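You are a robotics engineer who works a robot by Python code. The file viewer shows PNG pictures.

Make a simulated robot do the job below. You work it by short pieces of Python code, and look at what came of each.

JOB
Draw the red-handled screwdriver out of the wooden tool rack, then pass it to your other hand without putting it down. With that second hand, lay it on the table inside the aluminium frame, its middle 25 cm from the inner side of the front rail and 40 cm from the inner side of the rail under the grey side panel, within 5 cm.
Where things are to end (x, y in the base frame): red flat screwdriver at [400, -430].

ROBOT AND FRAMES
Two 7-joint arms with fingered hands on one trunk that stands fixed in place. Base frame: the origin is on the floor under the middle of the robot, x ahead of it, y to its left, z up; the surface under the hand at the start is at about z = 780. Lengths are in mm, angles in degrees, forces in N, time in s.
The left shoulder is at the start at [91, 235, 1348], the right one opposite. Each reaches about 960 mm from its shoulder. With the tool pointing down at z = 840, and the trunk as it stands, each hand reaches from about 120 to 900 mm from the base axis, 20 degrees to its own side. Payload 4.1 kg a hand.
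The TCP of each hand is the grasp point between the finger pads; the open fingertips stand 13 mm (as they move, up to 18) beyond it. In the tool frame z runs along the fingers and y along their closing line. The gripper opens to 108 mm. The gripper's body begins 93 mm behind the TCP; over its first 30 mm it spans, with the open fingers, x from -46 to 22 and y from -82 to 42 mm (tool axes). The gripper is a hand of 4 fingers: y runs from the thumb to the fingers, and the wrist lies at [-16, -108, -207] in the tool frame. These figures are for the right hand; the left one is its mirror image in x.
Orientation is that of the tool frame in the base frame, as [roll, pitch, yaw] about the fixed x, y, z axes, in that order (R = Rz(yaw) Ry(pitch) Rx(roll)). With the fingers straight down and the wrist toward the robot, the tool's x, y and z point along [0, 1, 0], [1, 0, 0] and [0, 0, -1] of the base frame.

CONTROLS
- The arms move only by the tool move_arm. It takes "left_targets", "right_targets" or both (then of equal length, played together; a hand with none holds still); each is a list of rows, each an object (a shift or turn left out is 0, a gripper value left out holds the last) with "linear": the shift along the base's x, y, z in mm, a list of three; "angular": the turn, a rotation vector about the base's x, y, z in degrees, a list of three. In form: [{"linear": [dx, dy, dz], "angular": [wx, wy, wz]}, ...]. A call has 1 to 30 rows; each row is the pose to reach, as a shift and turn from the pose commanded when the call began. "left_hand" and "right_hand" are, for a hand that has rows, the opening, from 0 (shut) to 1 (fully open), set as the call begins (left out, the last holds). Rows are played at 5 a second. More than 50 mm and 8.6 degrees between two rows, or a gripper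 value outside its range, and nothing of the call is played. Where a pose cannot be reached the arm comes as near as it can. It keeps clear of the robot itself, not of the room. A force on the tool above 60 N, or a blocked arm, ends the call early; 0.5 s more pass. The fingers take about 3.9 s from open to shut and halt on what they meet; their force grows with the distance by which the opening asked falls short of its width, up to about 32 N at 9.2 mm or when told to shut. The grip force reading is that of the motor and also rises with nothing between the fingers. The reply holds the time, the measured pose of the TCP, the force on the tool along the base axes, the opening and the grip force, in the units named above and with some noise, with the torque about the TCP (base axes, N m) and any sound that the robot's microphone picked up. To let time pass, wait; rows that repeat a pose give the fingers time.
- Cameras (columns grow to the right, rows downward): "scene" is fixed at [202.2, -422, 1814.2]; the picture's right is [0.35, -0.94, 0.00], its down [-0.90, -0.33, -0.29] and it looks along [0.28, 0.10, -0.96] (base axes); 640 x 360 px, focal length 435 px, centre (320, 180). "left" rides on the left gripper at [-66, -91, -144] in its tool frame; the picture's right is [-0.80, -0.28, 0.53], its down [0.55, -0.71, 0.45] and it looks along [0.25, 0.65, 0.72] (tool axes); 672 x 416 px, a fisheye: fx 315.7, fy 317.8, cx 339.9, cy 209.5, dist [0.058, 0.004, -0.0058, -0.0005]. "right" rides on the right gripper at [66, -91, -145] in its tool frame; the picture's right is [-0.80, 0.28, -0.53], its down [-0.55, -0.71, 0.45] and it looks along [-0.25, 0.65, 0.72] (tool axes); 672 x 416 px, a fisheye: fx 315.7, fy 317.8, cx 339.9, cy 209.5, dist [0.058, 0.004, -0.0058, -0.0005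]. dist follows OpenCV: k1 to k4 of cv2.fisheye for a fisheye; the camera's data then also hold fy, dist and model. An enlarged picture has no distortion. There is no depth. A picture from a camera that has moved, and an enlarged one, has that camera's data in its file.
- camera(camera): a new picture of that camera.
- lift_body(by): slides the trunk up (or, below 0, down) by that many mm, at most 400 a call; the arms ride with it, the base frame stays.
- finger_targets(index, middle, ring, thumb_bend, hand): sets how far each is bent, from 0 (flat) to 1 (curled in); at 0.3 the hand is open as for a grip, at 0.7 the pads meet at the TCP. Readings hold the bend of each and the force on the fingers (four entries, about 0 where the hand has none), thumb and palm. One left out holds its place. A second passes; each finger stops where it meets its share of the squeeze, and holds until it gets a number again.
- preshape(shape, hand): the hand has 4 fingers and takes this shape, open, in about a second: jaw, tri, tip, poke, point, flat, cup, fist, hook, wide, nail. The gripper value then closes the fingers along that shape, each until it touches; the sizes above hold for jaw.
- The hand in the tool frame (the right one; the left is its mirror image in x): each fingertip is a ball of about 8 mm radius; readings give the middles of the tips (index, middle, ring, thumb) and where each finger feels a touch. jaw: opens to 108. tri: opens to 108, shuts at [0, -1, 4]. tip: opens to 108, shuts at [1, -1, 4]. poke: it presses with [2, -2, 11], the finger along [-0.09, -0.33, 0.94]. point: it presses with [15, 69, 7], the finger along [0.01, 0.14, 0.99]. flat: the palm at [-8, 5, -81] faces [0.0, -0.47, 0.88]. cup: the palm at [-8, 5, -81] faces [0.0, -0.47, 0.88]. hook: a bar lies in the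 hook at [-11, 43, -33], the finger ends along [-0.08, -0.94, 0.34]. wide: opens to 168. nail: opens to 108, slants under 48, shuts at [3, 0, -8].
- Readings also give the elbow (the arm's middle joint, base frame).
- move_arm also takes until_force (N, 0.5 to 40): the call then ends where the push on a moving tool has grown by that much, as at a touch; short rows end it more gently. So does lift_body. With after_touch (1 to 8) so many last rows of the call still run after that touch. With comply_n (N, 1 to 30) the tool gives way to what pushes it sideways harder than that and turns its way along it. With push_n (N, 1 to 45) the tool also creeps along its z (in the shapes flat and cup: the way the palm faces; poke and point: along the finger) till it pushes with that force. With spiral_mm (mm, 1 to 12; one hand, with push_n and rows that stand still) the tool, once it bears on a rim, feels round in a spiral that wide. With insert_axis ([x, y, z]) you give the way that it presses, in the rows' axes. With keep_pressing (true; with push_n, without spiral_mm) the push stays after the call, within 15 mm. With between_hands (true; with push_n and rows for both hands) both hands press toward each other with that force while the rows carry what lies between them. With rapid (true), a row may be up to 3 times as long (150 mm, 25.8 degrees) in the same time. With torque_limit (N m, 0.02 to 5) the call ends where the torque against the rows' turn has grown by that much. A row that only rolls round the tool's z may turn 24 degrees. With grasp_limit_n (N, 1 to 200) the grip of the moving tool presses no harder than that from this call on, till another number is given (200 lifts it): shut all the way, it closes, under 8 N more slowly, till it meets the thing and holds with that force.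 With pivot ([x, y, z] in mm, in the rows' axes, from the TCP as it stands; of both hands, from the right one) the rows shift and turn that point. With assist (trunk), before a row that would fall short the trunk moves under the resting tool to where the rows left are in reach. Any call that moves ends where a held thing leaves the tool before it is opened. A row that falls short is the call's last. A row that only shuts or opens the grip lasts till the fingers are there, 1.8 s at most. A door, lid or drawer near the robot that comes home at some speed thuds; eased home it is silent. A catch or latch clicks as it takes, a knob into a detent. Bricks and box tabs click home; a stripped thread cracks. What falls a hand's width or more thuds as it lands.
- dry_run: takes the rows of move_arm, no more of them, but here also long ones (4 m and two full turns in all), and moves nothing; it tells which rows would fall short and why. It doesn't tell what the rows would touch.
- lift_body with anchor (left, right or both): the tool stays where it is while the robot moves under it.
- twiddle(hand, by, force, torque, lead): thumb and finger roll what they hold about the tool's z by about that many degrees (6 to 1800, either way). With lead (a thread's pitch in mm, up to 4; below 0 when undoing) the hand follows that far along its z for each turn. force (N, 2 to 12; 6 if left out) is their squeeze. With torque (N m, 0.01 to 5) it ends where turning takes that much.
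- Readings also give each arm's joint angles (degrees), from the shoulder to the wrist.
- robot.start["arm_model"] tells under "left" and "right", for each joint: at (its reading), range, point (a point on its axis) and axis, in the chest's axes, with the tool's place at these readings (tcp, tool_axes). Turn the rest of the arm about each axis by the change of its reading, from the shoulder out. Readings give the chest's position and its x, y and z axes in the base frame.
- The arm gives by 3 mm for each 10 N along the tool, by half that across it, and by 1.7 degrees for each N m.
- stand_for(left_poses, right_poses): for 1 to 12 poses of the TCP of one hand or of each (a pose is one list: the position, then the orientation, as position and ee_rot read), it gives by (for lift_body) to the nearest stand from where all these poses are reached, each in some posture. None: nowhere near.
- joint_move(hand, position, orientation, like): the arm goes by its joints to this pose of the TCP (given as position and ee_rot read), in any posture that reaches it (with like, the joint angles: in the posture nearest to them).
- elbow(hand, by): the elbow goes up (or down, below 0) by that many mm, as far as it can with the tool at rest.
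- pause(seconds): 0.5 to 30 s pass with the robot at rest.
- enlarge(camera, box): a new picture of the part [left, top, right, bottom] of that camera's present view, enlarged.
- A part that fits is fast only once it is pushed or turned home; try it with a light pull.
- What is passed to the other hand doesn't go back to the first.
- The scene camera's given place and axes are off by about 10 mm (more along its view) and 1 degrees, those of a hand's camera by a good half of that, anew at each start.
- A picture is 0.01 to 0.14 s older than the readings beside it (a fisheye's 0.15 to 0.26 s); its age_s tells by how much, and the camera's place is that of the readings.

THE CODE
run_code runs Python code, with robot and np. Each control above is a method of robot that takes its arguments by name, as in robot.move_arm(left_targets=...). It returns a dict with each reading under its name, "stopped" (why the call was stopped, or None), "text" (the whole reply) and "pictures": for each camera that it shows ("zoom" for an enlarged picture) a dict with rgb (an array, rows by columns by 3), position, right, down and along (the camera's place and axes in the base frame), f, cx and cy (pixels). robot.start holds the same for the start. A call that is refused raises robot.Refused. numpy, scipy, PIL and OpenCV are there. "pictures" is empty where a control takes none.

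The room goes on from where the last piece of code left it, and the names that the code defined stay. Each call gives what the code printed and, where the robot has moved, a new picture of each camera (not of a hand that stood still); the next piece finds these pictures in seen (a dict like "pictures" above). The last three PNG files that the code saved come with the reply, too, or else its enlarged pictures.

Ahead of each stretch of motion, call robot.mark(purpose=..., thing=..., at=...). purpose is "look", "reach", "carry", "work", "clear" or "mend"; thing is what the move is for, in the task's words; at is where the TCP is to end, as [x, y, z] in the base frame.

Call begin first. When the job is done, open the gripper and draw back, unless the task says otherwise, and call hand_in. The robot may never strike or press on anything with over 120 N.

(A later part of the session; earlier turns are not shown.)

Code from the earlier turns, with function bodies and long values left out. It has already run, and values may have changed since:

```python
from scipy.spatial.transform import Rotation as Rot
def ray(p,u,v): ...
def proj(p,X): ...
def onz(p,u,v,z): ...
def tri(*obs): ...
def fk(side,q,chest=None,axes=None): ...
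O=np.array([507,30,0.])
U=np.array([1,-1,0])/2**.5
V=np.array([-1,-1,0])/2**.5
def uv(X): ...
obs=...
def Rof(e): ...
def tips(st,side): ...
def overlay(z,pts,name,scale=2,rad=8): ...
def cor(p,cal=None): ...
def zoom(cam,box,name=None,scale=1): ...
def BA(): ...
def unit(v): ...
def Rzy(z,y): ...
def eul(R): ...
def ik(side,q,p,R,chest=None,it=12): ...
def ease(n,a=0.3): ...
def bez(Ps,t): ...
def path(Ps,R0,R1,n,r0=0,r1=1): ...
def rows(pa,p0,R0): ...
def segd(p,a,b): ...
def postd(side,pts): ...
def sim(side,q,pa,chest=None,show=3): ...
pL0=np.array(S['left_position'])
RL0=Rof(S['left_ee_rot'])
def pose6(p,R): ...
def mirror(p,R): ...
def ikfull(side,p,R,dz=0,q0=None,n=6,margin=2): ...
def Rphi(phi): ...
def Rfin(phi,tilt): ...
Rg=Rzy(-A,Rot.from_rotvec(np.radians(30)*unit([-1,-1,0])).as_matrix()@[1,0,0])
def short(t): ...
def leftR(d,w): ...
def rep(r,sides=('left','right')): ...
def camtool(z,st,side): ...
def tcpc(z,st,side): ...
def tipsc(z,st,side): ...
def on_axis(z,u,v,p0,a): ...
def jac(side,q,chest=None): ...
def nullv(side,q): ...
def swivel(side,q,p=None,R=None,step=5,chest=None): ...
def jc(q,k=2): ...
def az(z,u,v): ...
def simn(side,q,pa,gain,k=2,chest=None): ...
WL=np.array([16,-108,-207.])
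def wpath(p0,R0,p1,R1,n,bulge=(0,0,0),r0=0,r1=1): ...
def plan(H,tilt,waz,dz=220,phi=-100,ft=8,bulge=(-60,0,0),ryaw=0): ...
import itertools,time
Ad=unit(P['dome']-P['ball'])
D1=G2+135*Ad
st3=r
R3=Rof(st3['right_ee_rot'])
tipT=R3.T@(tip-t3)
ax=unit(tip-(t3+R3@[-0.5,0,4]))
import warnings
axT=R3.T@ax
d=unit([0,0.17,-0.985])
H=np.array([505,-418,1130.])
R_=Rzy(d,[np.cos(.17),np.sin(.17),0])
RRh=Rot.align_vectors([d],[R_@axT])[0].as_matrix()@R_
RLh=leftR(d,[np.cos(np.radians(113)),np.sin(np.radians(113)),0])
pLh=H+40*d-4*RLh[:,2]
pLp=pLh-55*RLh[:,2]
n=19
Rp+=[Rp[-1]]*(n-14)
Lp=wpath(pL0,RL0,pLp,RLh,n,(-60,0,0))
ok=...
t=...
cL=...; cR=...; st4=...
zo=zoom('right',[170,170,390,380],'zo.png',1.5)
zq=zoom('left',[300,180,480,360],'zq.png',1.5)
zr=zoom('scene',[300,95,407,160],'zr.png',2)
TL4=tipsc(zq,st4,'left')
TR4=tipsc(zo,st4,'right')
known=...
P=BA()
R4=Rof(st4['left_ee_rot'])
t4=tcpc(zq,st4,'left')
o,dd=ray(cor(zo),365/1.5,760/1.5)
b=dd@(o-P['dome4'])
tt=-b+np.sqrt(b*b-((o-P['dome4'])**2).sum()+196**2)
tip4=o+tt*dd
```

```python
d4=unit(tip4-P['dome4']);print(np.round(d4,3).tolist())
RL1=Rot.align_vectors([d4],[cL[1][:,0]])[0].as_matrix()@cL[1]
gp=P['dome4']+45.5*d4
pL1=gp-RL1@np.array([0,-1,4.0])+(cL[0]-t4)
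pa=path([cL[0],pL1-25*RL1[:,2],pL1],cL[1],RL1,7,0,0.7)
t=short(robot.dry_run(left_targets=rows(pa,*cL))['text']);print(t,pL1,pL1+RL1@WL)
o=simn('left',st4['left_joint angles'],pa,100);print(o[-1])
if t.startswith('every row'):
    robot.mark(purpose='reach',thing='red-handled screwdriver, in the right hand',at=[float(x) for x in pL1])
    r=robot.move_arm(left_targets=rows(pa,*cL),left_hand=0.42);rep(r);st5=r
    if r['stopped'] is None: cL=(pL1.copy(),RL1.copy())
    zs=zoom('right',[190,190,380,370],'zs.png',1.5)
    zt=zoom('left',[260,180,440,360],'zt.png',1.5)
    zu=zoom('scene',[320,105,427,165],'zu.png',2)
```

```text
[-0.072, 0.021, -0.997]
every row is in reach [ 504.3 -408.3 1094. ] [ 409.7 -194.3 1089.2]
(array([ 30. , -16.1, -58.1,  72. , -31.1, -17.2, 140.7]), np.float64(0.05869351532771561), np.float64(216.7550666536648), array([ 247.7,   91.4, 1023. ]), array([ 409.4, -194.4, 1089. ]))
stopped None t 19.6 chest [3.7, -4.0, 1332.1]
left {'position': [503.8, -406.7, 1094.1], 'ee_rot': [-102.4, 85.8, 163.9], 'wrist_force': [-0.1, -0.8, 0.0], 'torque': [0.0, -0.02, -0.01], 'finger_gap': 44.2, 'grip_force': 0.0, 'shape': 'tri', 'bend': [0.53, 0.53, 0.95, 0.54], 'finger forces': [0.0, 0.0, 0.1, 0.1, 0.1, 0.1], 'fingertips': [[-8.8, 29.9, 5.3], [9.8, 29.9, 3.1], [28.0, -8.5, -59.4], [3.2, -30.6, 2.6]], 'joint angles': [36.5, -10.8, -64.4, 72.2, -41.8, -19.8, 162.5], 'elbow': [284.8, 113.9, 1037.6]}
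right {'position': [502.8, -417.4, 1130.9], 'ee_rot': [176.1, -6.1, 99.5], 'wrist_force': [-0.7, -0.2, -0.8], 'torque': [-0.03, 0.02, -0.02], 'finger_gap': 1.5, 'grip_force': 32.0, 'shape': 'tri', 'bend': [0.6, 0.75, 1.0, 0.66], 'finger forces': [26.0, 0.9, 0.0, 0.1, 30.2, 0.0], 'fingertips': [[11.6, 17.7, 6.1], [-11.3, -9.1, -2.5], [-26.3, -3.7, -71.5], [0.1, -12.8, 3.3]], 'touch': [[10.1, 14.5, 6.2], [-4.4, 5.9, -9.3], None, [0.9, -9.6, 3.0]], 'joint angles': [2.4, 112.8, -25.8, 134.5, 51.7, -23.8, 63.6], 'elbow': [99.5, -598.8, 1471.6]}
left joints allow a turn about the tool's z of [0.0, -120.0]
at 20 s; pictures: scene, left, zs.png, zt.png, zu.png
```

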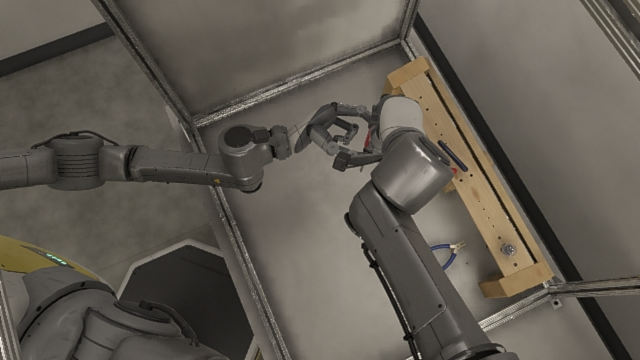

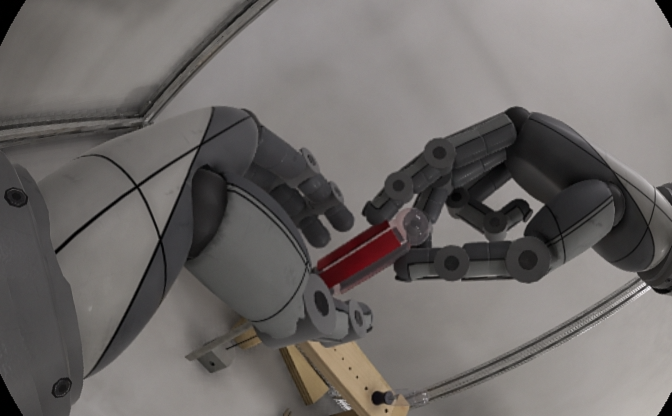

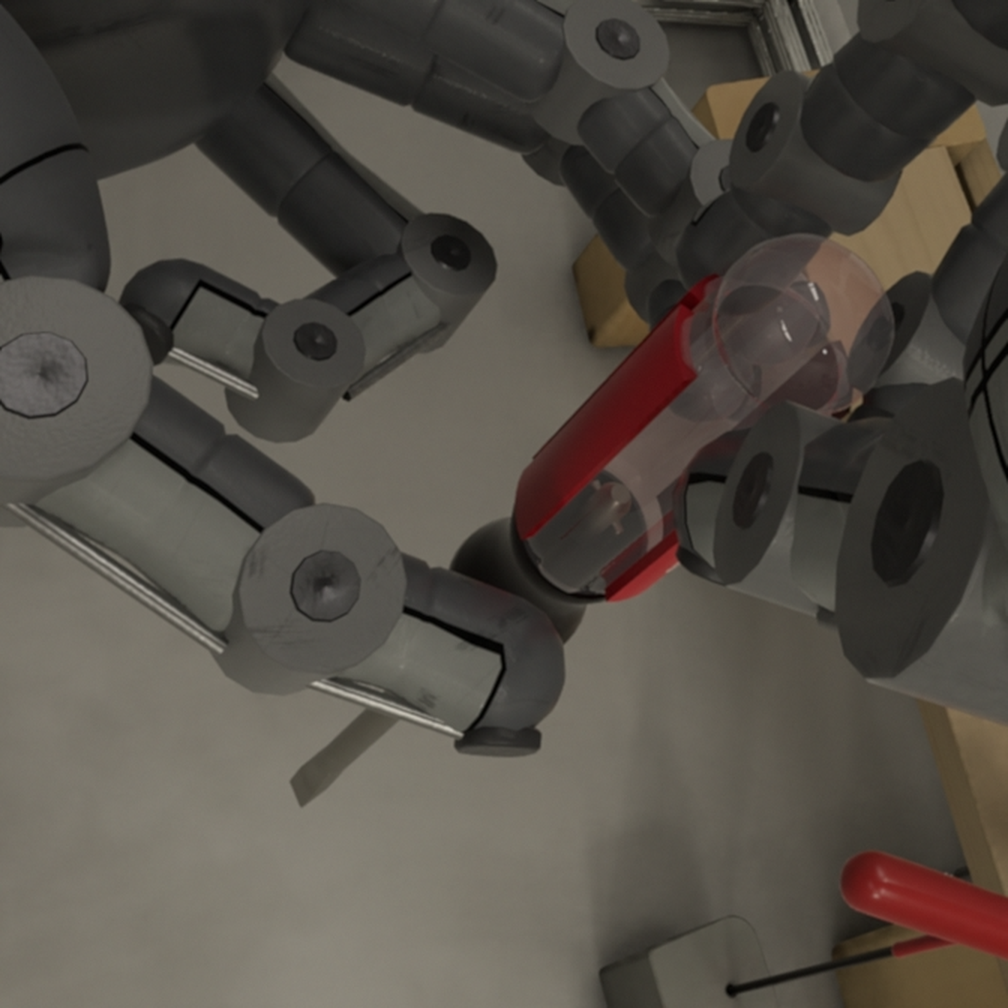

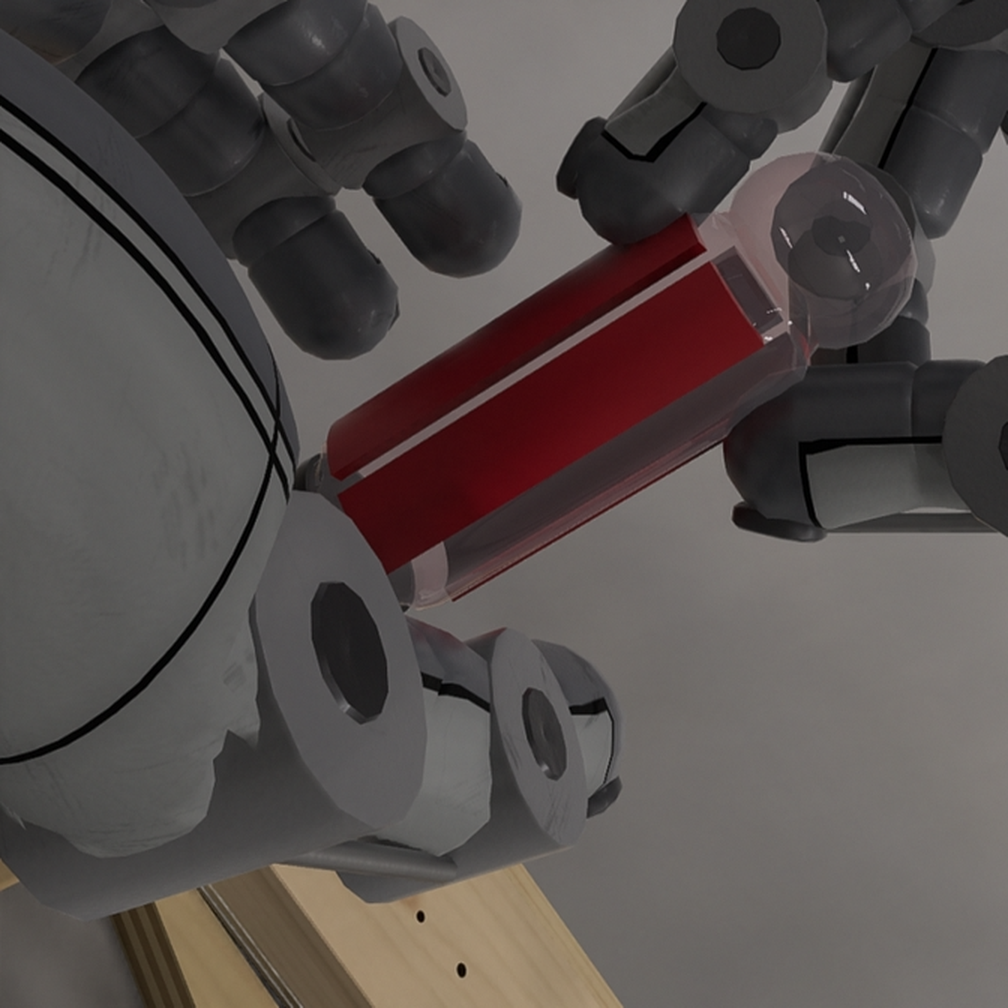

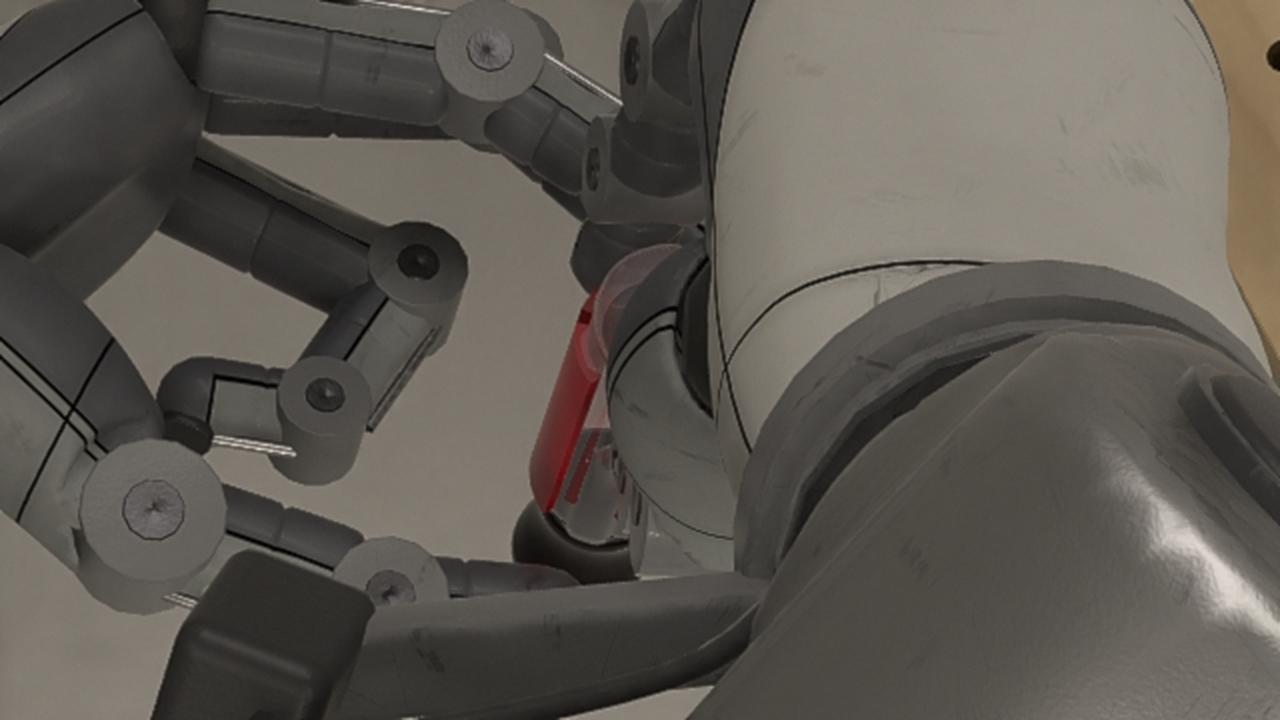

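```python
R5=Rof(st5['left_ee_rot']);t5=tcpc(zt,st5,'left')
for k,ob in dict(dome=[(zs,803/1.5,323/1.5),(zt,821/1.5,249/1.5),(zu,659/2,310/2)],neck=[(zs,589/1.5,518/1.5),(zt,392/1.5,515/1.5)],thumb=[(zs,502/1.5,672/1.5),(zt,550/1.5,722/1.5)]).items():
    X,e=tri(*[(cor(z),u,v) for z,u,v in ob]);print(k,R5.T@(X-t5),e)
print(R5.T@(gp-t5))
```

```text
dome [-46.2  -2.    3.9] [1.1, 0.3, 1.0]
neck [11.2 -1.5  4.2] [0.2, 0.2]
thumb [  1.8 -31.5   5.4] [0.4, 0.4]
[-1.5 -3.3  4.4]
at 20 s; pictures: none, as the robot has not moved
```

```python
r=robot.move_arm(left_targets=[dict(linear=[0,0,0])],left_hand=0.0,grasp_limit_n=18);rep(r);st6=r
zt2=zoom('left',[260,180,440,360],'zt2.png')
zs2=zoom('right',[190,190,380,370],'zs2.png')
```

```text
stopped None t 21.5 chest [3.6, -4.0, 1332.1]
left {'position': [504.1, -406.7, 1093.8], 'ee_rot': [-101.6, 85.7, 164.6], 'wrist_force': [1.1, -0.5, 0.1], 'mean force': [0.53, 0.12, -0.27], 'torque': [0.01, 0.05, 0.06], 'finger_gap': 16.7, 'grip_force': 17.9, 'shape': 'tri', 'bend': [0.64, 0.64, 0.99, 0.62], 'finger forces': [9.9, 8.2, 0.0, 0.1, 16.9, 0.0], 'fingertips': [[-9.9, 16.0, 4.7], [9.5, 15.7, 3.8], [26.9, -8.6, -65.9], [1.1, -18.0, 3.0]], 'touch': [[-9.9, 9.8, 4.9], [8.8, 10.7, 4.0], None, [0.8, -13.0, 2.2]], 'joint angles': [36.5, -10.8, -64.4, 72.1, -41.8, -19.8, 162.4], 'elbow': [284.8, 113.9, 1037.6]}
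right {'position': [502.6, -417.5, 1131.0], 'ee_rot': [176.1, -6.1, 99.4], 'wrist_force': [-1.1, 0.3, -0.9], 'mean force': [-0.57, -0.12, -0.56], 'torque': [0.0, 0.02, -0.02], 'finger_gap': 1.5, 'grip_force': 31.8, 'shape': 'tri', 'bend': [0.6, 0.75, 1.0, 0.66], 'finger forces': [25.7, 0.9, 0.0, 0.1, 30.3, 0.0], 'fingertips': [[12.3, 16.9, 6.9], [-11.3, -9.1, -2.5], [-26.3, -3.7, -71.5], [0.1, -12.8, 3.3]], 'touch': [[10.3, 14.2, 6.5], [-4.4, 6.4, -8.3], None, [-0.6, -8.5, 3.6]], 'joint angles': [2.4, 112.9, -25.8, 134.5, 51.7, -23.8, 63.7], 'elbow': [99.5, -598.8, 1471.6]}
left joints allow a turn about the tool's z of [0.0, -120.0]
at 22 s; pictures: scene, left, zt2.png, zs2.png
```

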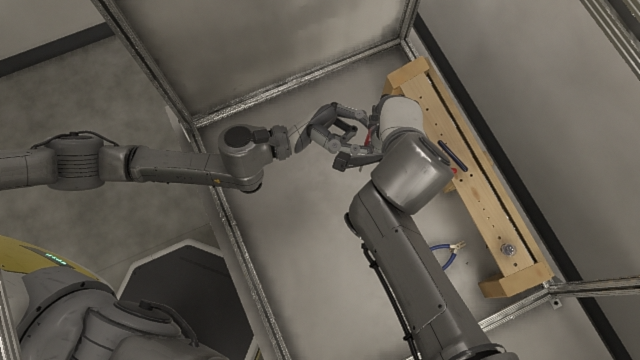

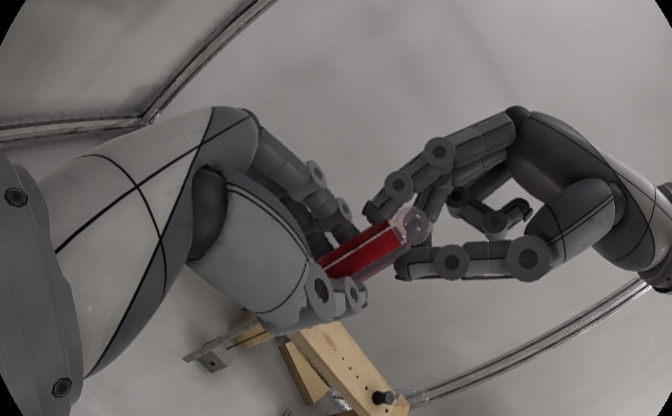

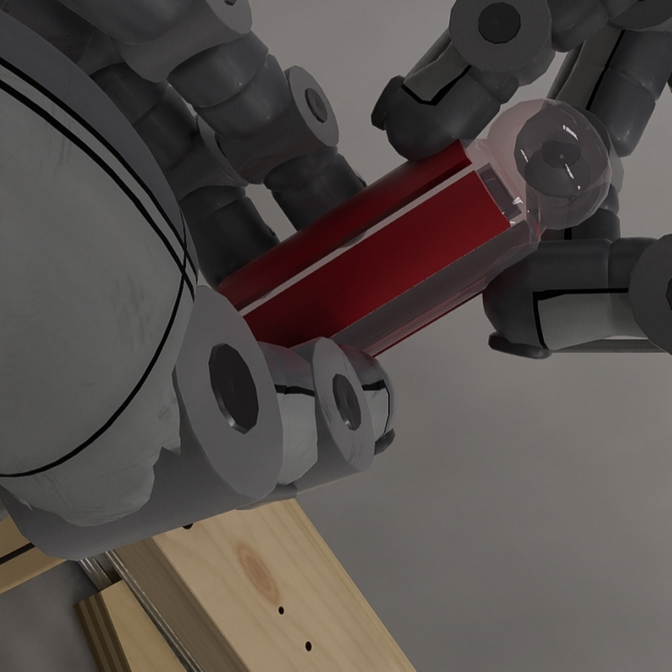

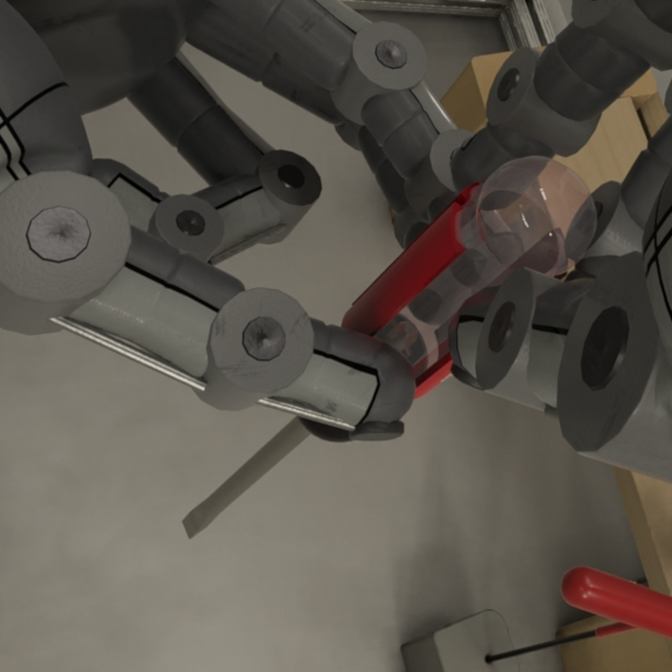

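```python
Hx=cR[1][:,0];Hz=cR[1][:,2]
def relpath(pk,Rk,n=11):
    p=cR[0];R=cR[1]
    pa=[(p,R),(p,R),(p-1*Hx,R),(p-2.5*Hx,R),(p-4*Hx,R),(p-5*Hx-2*Hz,R)]
    q=pa[-1][0]
    return pa+path([q,q+[0,0,70],np.array(pk)*.3+q*.7+[0,0,50],pk],R,Rk,n,0.15,1)
Rk1=Rzy([0.2,-0.2,-1],[1,-0.2,0]);Rk2=Rg
for pk,Rk in itertools.product([(520,-570,1190),(560,-590,1190),(590,-570,1180)],[cR[1],Rk1,Rk2]):
    pa=relpath(np.array(pk,float),Rk);s=''
    for g,k in((0,2),(100,2),(300,4)):
        o=simn('right',st6['right_joint angles'],pa[5:],g,k);s+=' post %d maxz %d err %d'%(min(x[2] for x in o),max(x[3][2] for x in o),max(x[1] for x in o))+str(o[-1][3].round(0))
    print(pk,eul(Rk),s,o[-1][4],short(robot.dry_run(right_targets=rows(pa,*cR))['text'])[:100])
```

```text
(520, -570, 1190) [176.   -6.   99.6]  post 102 maxz 1576 err 0[  86. -584. 1505.] post 100 maxz 1550 err 0[  84. -586. 1499.] post 99 maxz 1536 err 0[  82. -589. 1495.] [ 405.4 -626.7 1386. ] every row is in reach
(520, -570, 1190) [166.9   8.9  78.7]  post 91 maxz 1533 err 0[  70. -579. 1515.] post 91 maxz 1529 err 0[  68. -580. 1512.] post 91 maxz 1528 err 0[  68. -581. 1510.] [ 373.  -528.9 1367.5] every row is in reach
(520, -570, 1190) [157.8  20.7  85.9]  post 84 maxz 1525 err 0[  58. -586. 1500.] post 84 maxz 1523 err 0[  57. -586. 1500.] post 84 maxz 1523 err 0[  58. -585. 1501.] [ 344.9 -519.1 1336.7] every row is in reach
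(560, -590, 1190) [176.   -6.   99.6]  post 108 maxz 1549 err 0[ 106. -610. 1428.] post 107 maxz 1530 err 0[ 108. -608. 1439.] post 105 maxz 1523 err 0[ 109. -607. 1441.] [ 445.3 -646.8 1385.9] every row is in reach
(560, -590, 1190) [166.9   8.9  78.7]  post 102 maxz 1527 err 0[  93. -594. 1480.] post 101 maxz 1521 err 0[  93. -596. 1477.] post 101 maxz 1519 err 0[  92. -596. 1476.] [ 413.  -548.9 1367.4] every row is in reach
(560, -590, 1190) [157.8  20.7  85.9]  post 97 maxz 1523 err 0[  83. -596. 1478.] post 97 maxz 1520 err 0[  83. -596. 1478.] post 97 maxz 1519 err 0[  83. -596. 1478.] [ 384.9 -539.1 1336.7] every row is in reach
(590, -570, 1180) [176.   -6.   99.6]  post 108 maxz 1528 err 0[ 163. -568. 1502.] post 107 maxz 1512 err 0[ 132. -618. 1367.] post 107 maxz 1507 err 0[ 132. -618. 1370.] [ 475.4 -626.7 1375.9] every row is in reach
(590, -570, 1180) [166.9   8.9  78.7]  post 107 maxz 1514 err 0[ 114. -618. 1389.] post 106 maxz 1508 err 0[ 115. -616. 1400.] post 105 maxz 1507 err 0[ 115. -616. 1400.] [ 443.  -528.9 1357.4] every row is in reach
(590, -570, 1180) [157.8  20.7  85.9]  post 104 maxz 1513 err 0[ 105. -610. 1430.] post 104 maxz 1509 err 0[ 105. -610. 1431.] post 104 maxz 1508 err 0[ 105. -610. 1431.] [ 414.8 -519.1 1326.7] every row is in reach
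at 22 s; pictures: scene
```

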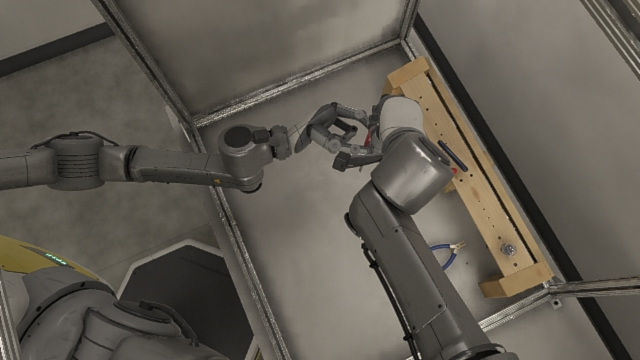

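```python
pk=np.array([595,-570,1200.]);p=cR[0];R=cR[1]
pa=[(p,R),(p,R),(p-1*Hx,R),(p-2.5*Hx,R),(p-4*Hx,R),(p-5*Hx-2*Hz,R)];q=pa[-1][0]
pa+=path([q,q+[5,-10,65],pk],R,R,10)
o=simn('right',st6['right_joint angles'],pa[5:],50);print(min(x[2] for x in o),max(x[3][2] for x in o))
robot.mark(purpose='clear',thing='red-handled screwdriver, passed to the left hand',at=[float(x) for x in pk])
r=robot.move_arm(right_targets=rows(pa,*cR),right_hand=0.8);rep(r);st7=r
if r['stopped'] is None: cR=(pk.copy(),R.copy())
zt3=zoom('left',[260,180,440,360],'zt3.png')
```

```text
108.53414080357695 1497.0907715315045
stopped None t 27.6 chest [3.8, -3.6, 1333.5]
left {'position': [504.2, -406.7, 1094.3], 'ee_rot': [-102.0, 85.9, 164.0], 'wrist_force': [0.2, 0.8, 0.2], 'torque': [0.02, -0.01, 0.01], 'finger_gap': 15.6, 'grip_force': 17.8, 'shape': 'tri', 'bend': [0.64, 0.64, 1.0, 0.63], 'finger forces': [9.5, 8.1, 0.0, 0.1, 17.6, 0.0], 'fingertips': [[-9.9, 16.0, 4.7], [9.5, 15.7, 3.8], [28.0, -4.8, -70.8], [1.1, -18.0, 3.0]], 'touch': [[-10.0, 10.5, 5.4], [9.7, 11.3, 5.0], None, [0.5, -13.5, 2.4]], 'joint angles': [36.4, -10.8, -64.4, 72.1, -41.9, -19.6, 162.4], 'elbow': [284.8, 113.9, 1037.6]}
right {'position': [592.4, -569.6, 1201.7], 'ee_rot': [176.0, -6.1, 99.6], 'wrist_force': [-0.1, 0.9, 0.1], 'torque': [-0.02, 0.02, 0.0], 'finger_gap': 88.4, 'grip_force': 0.0, 'shape': 'tri', 'bend': [0.38, 0.38, 0.95, 0.37], 'finger forces': [0.0, 0.0, 0.0, 0.0, 0.0, 0.0], 'fingertips': [[10.5, 51.1, 4.2], [-9.6, 50.8, 5.0], [-27.4, -8.1, -60.1], [-6.4, -50.7, 3.3]], 'joint angles': [-43.3, 122.1, 28.7, 94.8, 129.9, -30.4, -8.8], 'elbow': [158.0, -566.8, 1506.6]}
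right joints allow a turn about the tool's z of [30.0, -30.0]
at 28 s; pictures: scene, right, zt3.png
```

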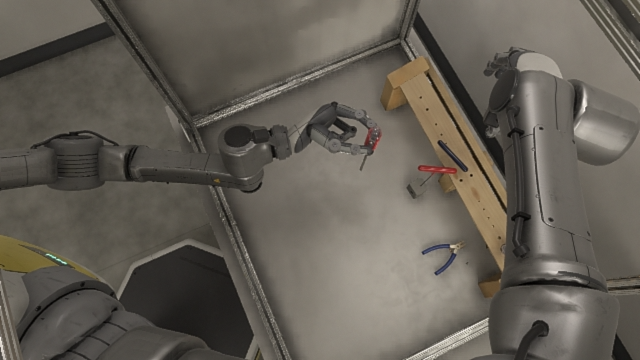

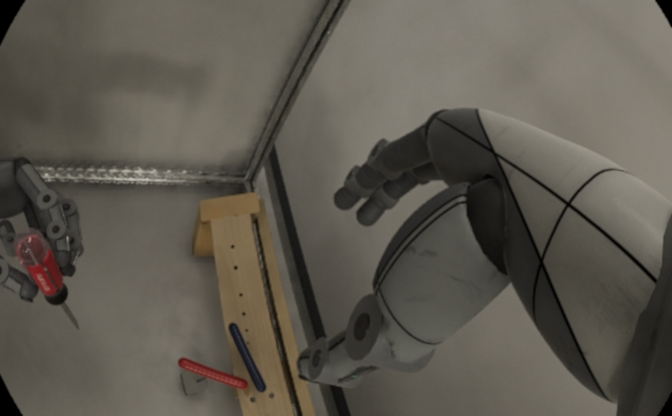

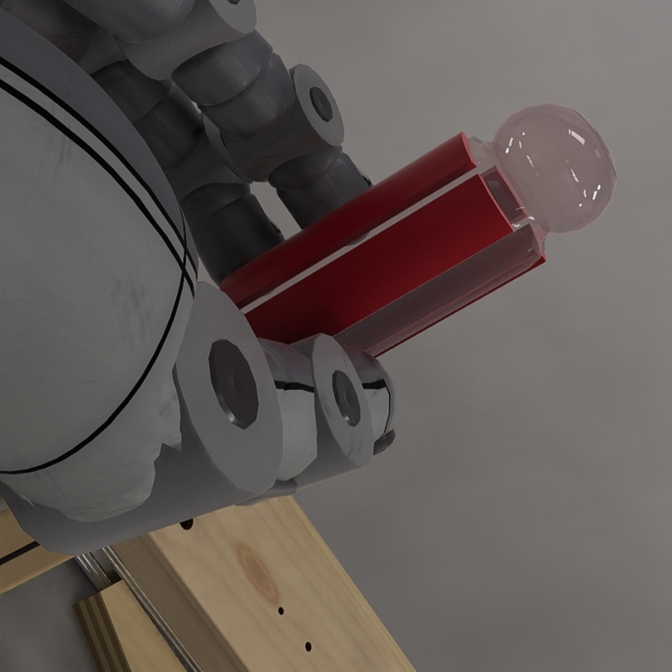

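```python
zv=zoom('scene',[310,115,417,175],'zv.png',2)
zw=zoom('right',[0,215,110,345],'zw.png',1.5)
zx=zoom('scene',[0,100,200,215],'zx.png',2)
q7=st7['left_joint angles']
print([(proj(cor(zx),X)*2).round(0).tolist() for X in fk('left',q7)[2]],zx['f'],(fk('left',q7)[2][3]-zx['position'])@zx['along'])
t0=time.time()
for dz,(phi,ft) in itertools.product((70,100,130,160),((-80,10),(-90,10),(-100,10),(-90,7))):
    Rf=Rfin(phi,ft);pf=np.array([400,-425,792+dz])-Rf@[44,-1,4]
    L2=wpath(*cL,pf,Rf,16);s=''
    for g,k in((0,2),(60,2)):
        o=simn('left',q7,L2,g,k)
        s+=' post %d err %d'%(min(x[2] for x in o),max(x[1] for x in o))+str(o[-1][3].round(0))
    print(dz,phi,ft,s,short(robot.dry_run(left_targets=rows(L2,*cL))['text'])[:190])
print(time.time()-t0)
```

```text
[[-1246.0, 833.0], [-1545.0, 631.0], [-735.0, 527.0], [458.0, 394.0], [838.0, 403.0], [1495.0, 317.0], [1683.0, 281.0]] 1361.1 822.9883338166268
70 -80 10  post 118 err 0[ 369.   -4. 1233.] post 122 err 0[ 369.   -4. 1232.] left hand would fall short: row 12, 14, 15, 16 (row 12: the arm would meet the robot's body; short by 10.0 mm and 4.0 degrees; the last pose is in reach with the trunk moved by -50.0 mm; wit
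70 -90 10  post 118 err 0[ 371.    5. 1219.] post 120 err 0[ 372.    3. 1226.] left hand would fall short: row 12, 15, 16 (row 12: the arm would meet the robot's body; short by 5.0 mm and 2.0 degrees; the last pose is in reach with the trunk moved by -50.0 mm; with ass
70 -100 10  post 130 err 0[ 360.   30. 1165.] post 127 err 0[ 365.   26. 1178.] left hand would fall short: row 14, 15, 16 (row 14: the arm would meet the robot's body; short by 19.0 mm and 8.0 degrees; the last pose is in reach with the trunk moved by -50.0 mm; with as
70 -90 7  post 118 err 0[ 365.   -3. 1221.] post 120 err 0[ 365.   -3. 1223.] left hand would fall short: row 12, 14, 15, 16 (row 12: the arm would meet the robot's body; short by 18.0 mm and 8.0 degrees; the last pose is in reach with the trunk moved by -50.0 mm; wit
100 -80 10  post 110 err 0[ 374.  -18. 1280.] post 113 err 0[ 374.  -17. 1280.] left hand would fall short: row 15, 16 (row 15: the arm would meet the robot's body; short by 6.0 mm and 3.0 degrees; the last pose is in reach with the trunk moved by -50.0 mm; with assist 
100 -90 10  post 108 err 0[ 382.    0. 1258.] post 110 err 0[ 383.   -0. 1262.] every row is in reach
100 -100 10  post 116 err 0[ 380.   31. 1199.] post 114 err 0[ 384.   26. 1213.] left hand would fall short: row 15, 16 (row 15: the arm would meet the robot's body; short by 9.0 mm and 4.0 degrees; another posture of the arm reaches the last pose; with assist the robot 
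100 -90 7  post 108 err 0[ 376.  -12. 1270.] post 110 err 0[ 376.  -14. 1275.] left hand would fall short: row 12, 15, 16 (row 12: the arm would meet the robot's body; short by 14.0 mm and 7.0 degrees; the last pose is in reach with the trunk moved by -50.0 mm; with as
130 -80 10  post 102 err 0[ 371.  -30. 1325.] post 105 err 0[ 378.  -20. 1313.] left hand would fall short: row 13 (row 13: the arm would meet the robot's body; short by 12.0 mm and 7.0 degrees; another posture of the arm reaches the last pose; with assist the robot loo
130 -90 10  post 99 err 0[ 389.   -3. 1294.] post 101 err 0[ 390.   -2. 1295.] left hand would fall short: row 13 (row 13: the arm would meet the robot's body; short by 13.0 mm and 8.0 degrees; another posture of the arm reaches the last pose; with assist the robot loo
130 -100 10  post 103 err 0[ 395.   29. 1234.] post 102 err 0[ 397.   24. 1248.] every row is in reach
130 -90 7  post 100 err 0[ 382.  -14. 1304.] post 102 err 0[ 382.  -15. 1308.] left hand would fall short: row 12 (row 12: the arm would meet the robot's body; short by 9.0 mm and 5.0 degrees; another posture of the arm reaches the last pose; with assist the robot look
160 -80 10  post 96 err 0[ 373.  -30. 1355.] post 98 err 0[ 382.  -19. 1342.] left hand would fall short: row 13 (row 13: the arm would meet the robot's body; short by 8.0 mm and 6.0 degrees; another posture of the arm reaches the last pose; with assist the robot look
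160 -90 10  post 92 err 0[ 393.   -4. 1326.] post 94 err 0[ 394.   -3. 1326.] left hand would fall short: row 13 (row 13: the arm would meet the robot's body; short by 11.0 mm and 7.0 degrees; another posture of the arm reaches the last pose; with assist the robot loo
160 -100 10  post 94 err 0[ 405.   28. 1269.] post 93 err 0[ 405.   23. 1282.] every row is in reach
160 -90 7  post 94 err 0[ 385.  -15. 1336.] post 95 err 0[ 385.  -16. 1339.] left hand would fall short: row 12 (row 12: the arm would meet the robot's body; short by 8.0 mm and 5.0 degrees; another posture of the arm reaches the last pose; with assist the robot look
8.486945152282715
at 28 s; pictures: scene, zv.png, zw.png, zx.png
```

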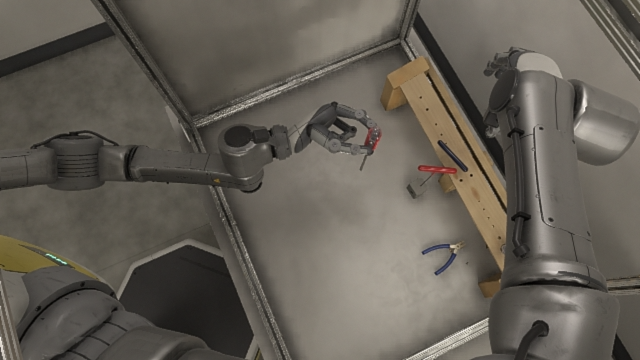

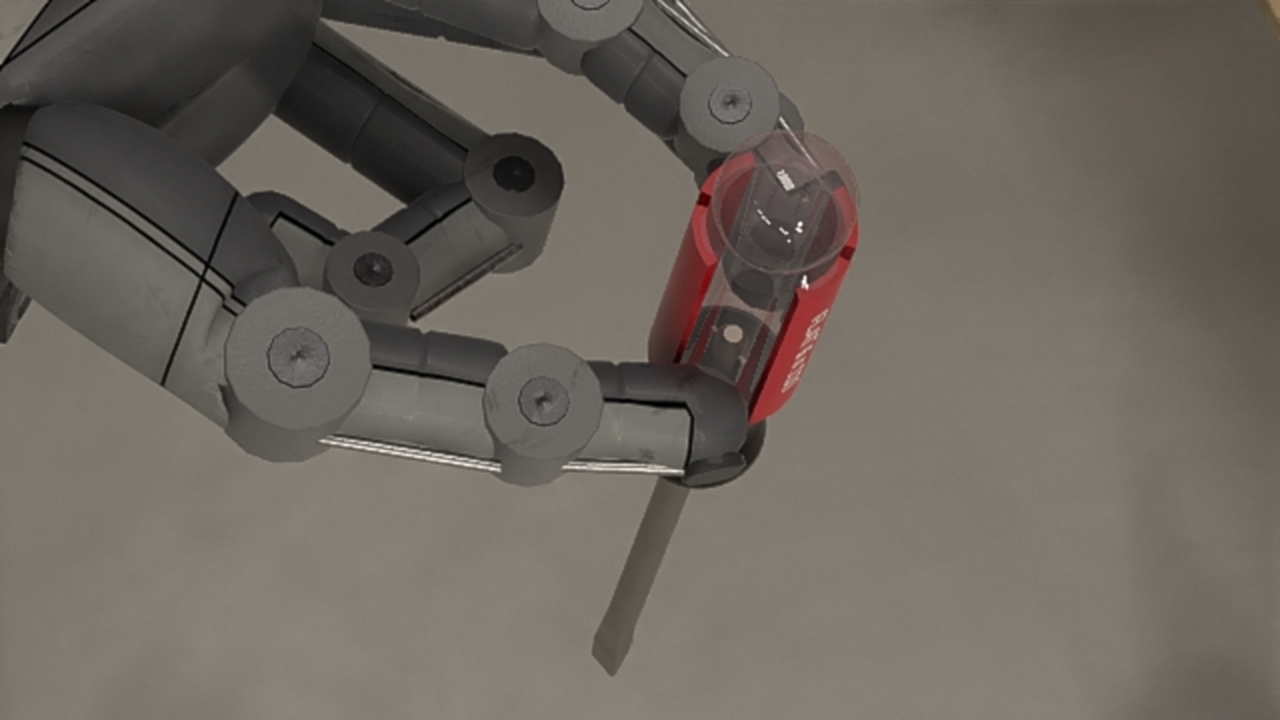

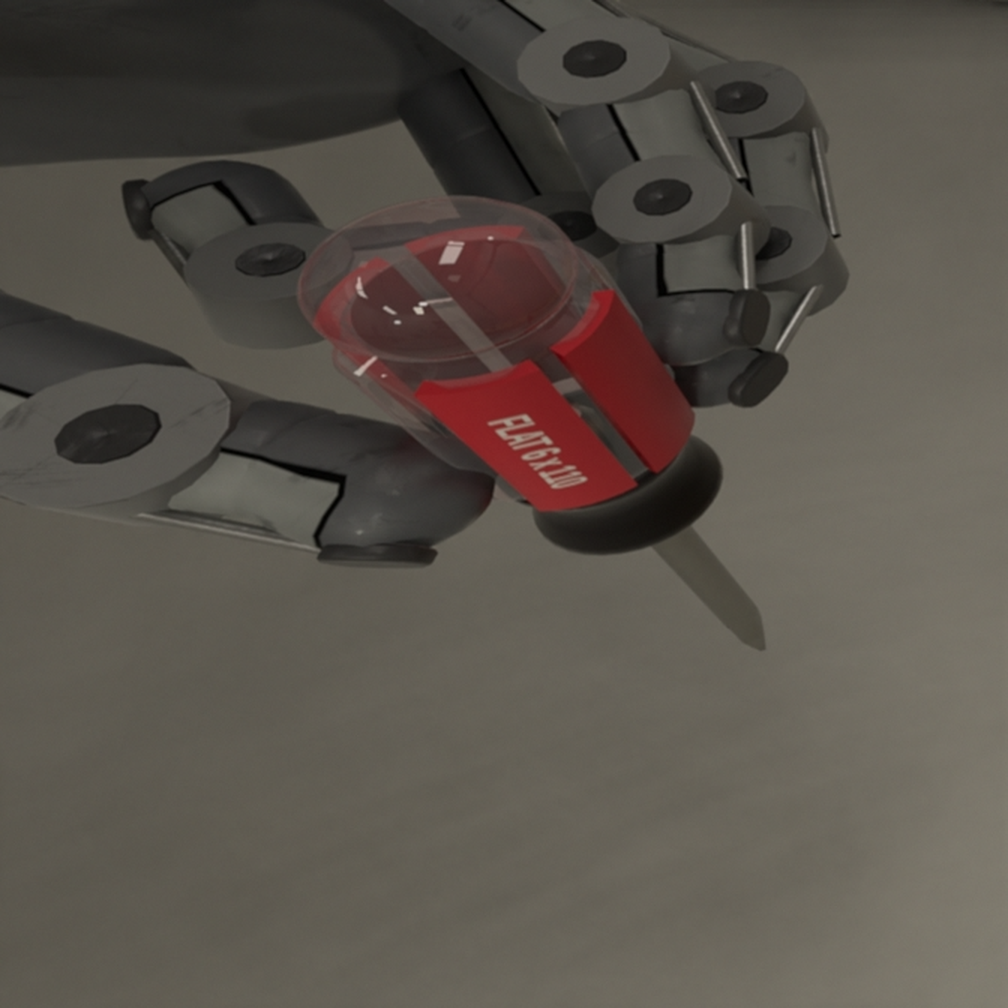

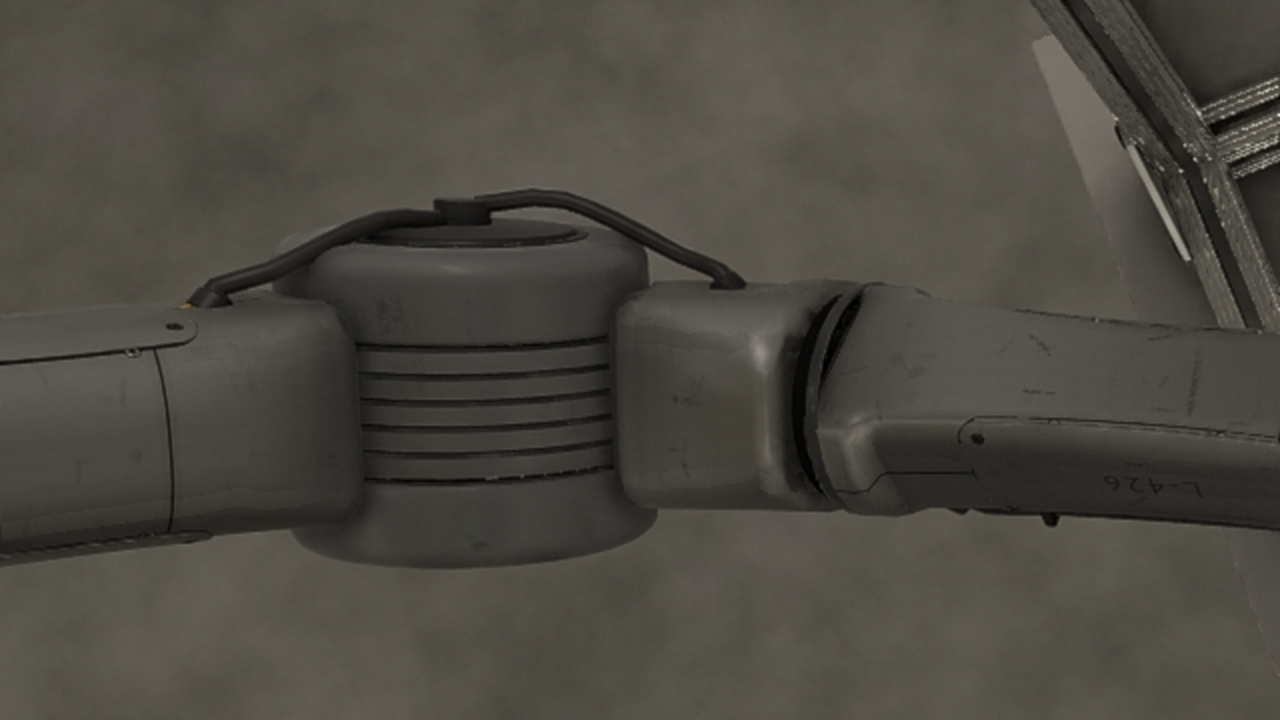

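```python
R7=Rof(st7['left_ee_rot']);t7=tcpc(zt3,st7,'left')
dome7,e=tri((cor(zv),787/2,202/2),(cor(zw),438/1.5,279/1.5),(cor(zt3),555,168));print(R7.T@(dome7-t7),e)
tip7,e=tri((cor(zv),602/2,665/2),(cor(zw),761/1.5,649/1.5));print(R7.T@(tip7-t7),e)
domeT=R7.T@(dome7-t7);tipT=R7.T@(tip7-t7)
ang=np.linspace(0,2*np.pi,36,endpoint=False)
def clear(q):
    _,_,pts,axs=fk('left',q);a=axs[3];b=unit(np.cross(a,[.1,.2,1]));c=np.cross(a,b)
    X=np.concatenate([pts[3]+s*50*a+56*(np.outer(np.cos(ang),b)+np.outer(np.sin(ang),c)) for s in(-1,1)])
    def dbox(X):
        D=np.abs(np.c_[(X-O)@U+15,(X-O)@V+21])-15;return np.linalg.norm(np.maximum(D,0),axis=1)
    F=np.array([pts[i]+(pts[j]-pts[i])*t for i,j in((3,4),(4,5)) for t in np.linspace(0,1,8)])
    return min(dbox(X).min(),dbox(F).min()-50)
t0=time.time();cands=[]
for dz,phi,ft,bul,r0 in itertools.product((85,100,120),(-92,-100,-108),(11,),((0,0,0),(0,-25,-15)),(0,0.1)):
    Rf=Rfin(phi,ft);pf=np.array([400,-423,792+dz])-Rf@[44,-1,4]
    L2=wpath(*cL,pf,Rf,18,bul,r0,1)
    t=short(robot.dry_run(left_targets=rows(L2,*cL))['text'])
    o=simn('left',q7,L2,30)
    print(dz,phi,ft,bul,r0,'clear %d'%min(clear(x[0]) for x in o),'J2min %.1f'%min(x[0][1] for x in o),o[-1][0].round(0),t[:130])
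print(time.time()-t0)
```

```text
[-46.7  -4.    3.4] [1.0, 1.4, 1.5]
[150.4  -0.8   2.8] [1.1, 1.1]
85 -92 11 (0, 0, 0) 0 clear 35 J2min -18.4 [  82.  -18. -116.   52.  -42.    6.  138.] left hand would fall short: row 15 (row 15: the arm would meet the robot's body; short by 15.0 mm and 7.0 degrees; another posture
85 -92 11 (0, 0, 0) 0.1 clear 37 J2min -18.4 [  82.  -18. -115.   52.  -43.    6.  138.] left hand would fall short: row 15 (row 15: the arm would meet the robot's body; short by 13.0 mm and 6.0 degrees; another posture
85 -92 11 (0, -25, -15) 0 clear 38 J2min -18.4 [  82.  -18. -115.   52.  -44.    6.  140.] left hand would fall short: row 15 (row 15: the arm would meet the robot's body; short by 14.0 mm and 7.0 degrees; another posture
85 -92 11 (0, -25, -15) 0.1 clear 41 J2min -18.3 [  82.  -18. -114.   51.  -46.    7.  141.] left hand would fall short: row 15 (row 15: the arm would meet the robot's body; short by 14.0 mm and 7.0 degrees; another posture
85 -100 11 (0, 0, 0) 0 clear 43 J2min -16.7 [  72.  -17. -101.   47.  -57.   20.  129.] left hand would fall short: row 17, 18 (row 17: the arm would meet the robot's body; short by 8.0 mm and 4.0 degrees; another post
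85 -100 11 (0, 0, 0) 0.1 clear 46 J2min -16.7 [  72.  -17. -101.   47.  -58.   21.  129.] left hand would fall short: row 17, 18 (row 17: the arm would meet the robot's body; short by 9.0 mm and 4.0 degrees; another post
85 -100 11 (0, -25, -15) 0 clear 46 J2min -16.7 [  72.  -17. -101.   47.  -58.   20.  129.] left hand would fall short: row 17, 18 (row 17: the arm would meet the robot's body; short by 7.0 mm and 4.0 degrees; another post
85 -100 11 (0, -25, -15) 0.1 clear 48 J2min -16.7 [  71.  -17. -100.   47.  -60.   21.  130.] left hand would fall short: row 17, 18 (row 17: the arm would meet the robot's body; short by 8.0 mm and 4.0 degrees; another post
85 -108 11 (0, 0, 0) 0 clear 56 J2min -17.5 [ 66. -18. -92.  42. -62.  32. 116.] left hand would fall short: row 16, 17, 18 (row 16: the arm would meet the robot's body; short by 7.0 mm and 3.0 degrees; the last
85 -108 11 (0, 0, 0) 0.1 clear 58 J2min -17.6 [ 66. -18. -90.  42. -63.  33. 117.] left hand would fall short: row 16, 17, 18 (row 16: the arm would meet the robot's body; short by 7.0 mm and 3.0 degrees; the last
85 -108 11 (0, -25, -15) 0 clear 57 J2min -17.6 [ 66. -18. -91.  42. -62.  32. 116.] left hand would fall short: row 16, 17, 18 (row 16: the arm would meet the robot's body; short by 7.0 mm and 3.0 degrees; the last
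85 -108 11 (0, -25, -15) 0.1 clear 60 J2min -17.6 [ 66. -18. -90.  41. -64.  33. 117.] left hand would fall short: row 16, 17, 18 (row 16: the arm would meet the robot's body; short by 7.0 mm and 3.0 degrees; the last
100 -92 11 (0, 0, 0) 0 clear 30 J2min -17.7 [  86.  -18. -116.   55.  -38.    4.  138.] left hand would fall short: row 15 (row 15: the arm would meet the robot's body; short by 14.0 mm and 7.0 degrees; another posture
100 -92 11 (0, 0, 0) 0.1 clear 31 J2min -17.7 [  86.  -18. -116.   55.  -39.    5.  138.] left hand would fall short: row 15 (row 15: the arm would meet the robot's body; short by 13.0 mm and 6.0 degrees; another posture
100 -92 11 (0, -25, -15) 0 clear 35 J2min -17.7 [  85.  -18. -116.   54.  -41.    5.  140.] left hand would fall short: row 15 (row 15: the arm would meet the robot's body; short by 13.0 mm and 7.0 degrees; another posture
100 -92 11 (0, -25, -15) 0.1 clear 36 J2min -17.7 [  85.  -18. -115.   54.  -43.    5.  141.] left hand would fall short: row 15 (row 15: the arm would meet the robot's body; short by 13.0 mm and 7.0 degrees; another posture
100 -100 11 (0, 0, 0) 0 clear 36 J2min -15.8 [  76.  -16. -103.   50.  -54.   19.  131.] every row is in reach
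100 -100 11 (0, 0, 0) 0.1 clear 38 J2min -15.8 [  75.  -16. -102.   50.  -55.   19.  131.] every row is in reach
100 -100 11 (0, -25, -15) 0 clear 40 J2min -15.8 [  75.  -16. -102.   49.  -56.   19.  132.] every row is in reach
100 -100 11 (0, -25, -15) 0.1 clear 42 J2min -15.8 [  75.  -16. -101.   49.  -58.   20.  132.] every row is in reach
100 -108 11 (0, 0, 0) 0 clear 47 J2min -16.4 [ 69. -16. -93.  45. -60.  31. 119.] every row is in reach
100 -108 11 (0, 0, 0) 0.1 clear 49 J2min -16.4 [ 69. -16. -92.  44. -62.  32. 119.] left hand would fall short: row 18 (row 18: the arm would meet the robot's body; short by 3.0 mm and 1.0 degrees; another posture 
100 -108 11 (0, -25, -15) 0 clear 51 J2min -16.4 [ 69. -16. -92.  44. -61.  31. 119.] every row is in reach
100 -108 11 (0, -25, -15) 0.1 clear 52 J2min -16.5 [ 68. -16. -91.  44. -63.  32. 120.] left hand would fall short: row 18 (row 18: the arm would meet the robot's body; short by 3.0 mm and 1.0 degrees; another posture 
120 -92 11 (0, 0, 0) 0 clear 25 J2min -16.8 [  90.  -17. -117.   59.  -34.    3.  137.] left hand would fall short: row 15 (row 15: the arm would meet the robot's body; short by 12.0 mm and 6.0 degrees; another posture
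120 -92 11 (0, 0, 0) 0.1 clear 25 J2min -16.8 [  90.  -17. -117.   59.  -34.    3.  138.] left hand would fall short: row 15 (row 15: the arm would meet the robot's body; short by 11.0 mm and 6.0 degrees; another posture
120 -92 11 (0, -25, -15) 0 clear 30 J2min -16.8 [  90.  -17. -116.   58.  -38.    4.  140.] every row is in reach
120 -92 11 (0, -25, -15) 0.1 clear 31 J2min -16.8 [  90.  -17. -116.   58.  -38.    4.  141.] left hand would fall short: row 15 (row 15: the arm would meet the robot's body; short by 13.0 mm and 7.0 degrees; another posture
120 -100 11 (0, 0, 0) 0 clear 28 J2min -14.7 [  80.  -15. -105.   53.  -51.   17.  133.] every row is in reach
120 -100 11 (0, 0, 0) 0.1 clear 29 J2min -14.7 [  80.  -15. -104.   53.  -52.   17.  133.] every row is in reach
120 -100 11 (0, -25, -15) 0 clear 34 J2min -14.7 [  79.  -15. -103.   53.  -54.   18.  134.] every row is in reach
120 -100 11 (0, -25, -15) 0.1 clear 35 J2min -14.7 [  79.  -15. -103.   53.  -55.   18.  135.] every row is in reach
120 -108 11 (0, 0, 0) 0 clear 38 J2min -15.0 [ 73. -15. -94.  48. -59.  30. 122.] every row is in reach
120 -108 11 (0, 0, 0) 0.1 clear 39 J2min -15.0 [ 72. -15. -93.  48. -59.  30. 122.] every row is in reach
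120 -108 11 (0, -25, -15) 0 clear 42 J2min -15.0 [ 72. -15. -93.  48. -60.  31. 122.] every row is in reach
120 -108 11 (0, -25, -15) 0.1 clear 43 J2min -15.1 [ 72. -15. -92.  48. -62.  31. 123.] every row is in reach
17.4466392993927
at 28 s; pictures: scene
```

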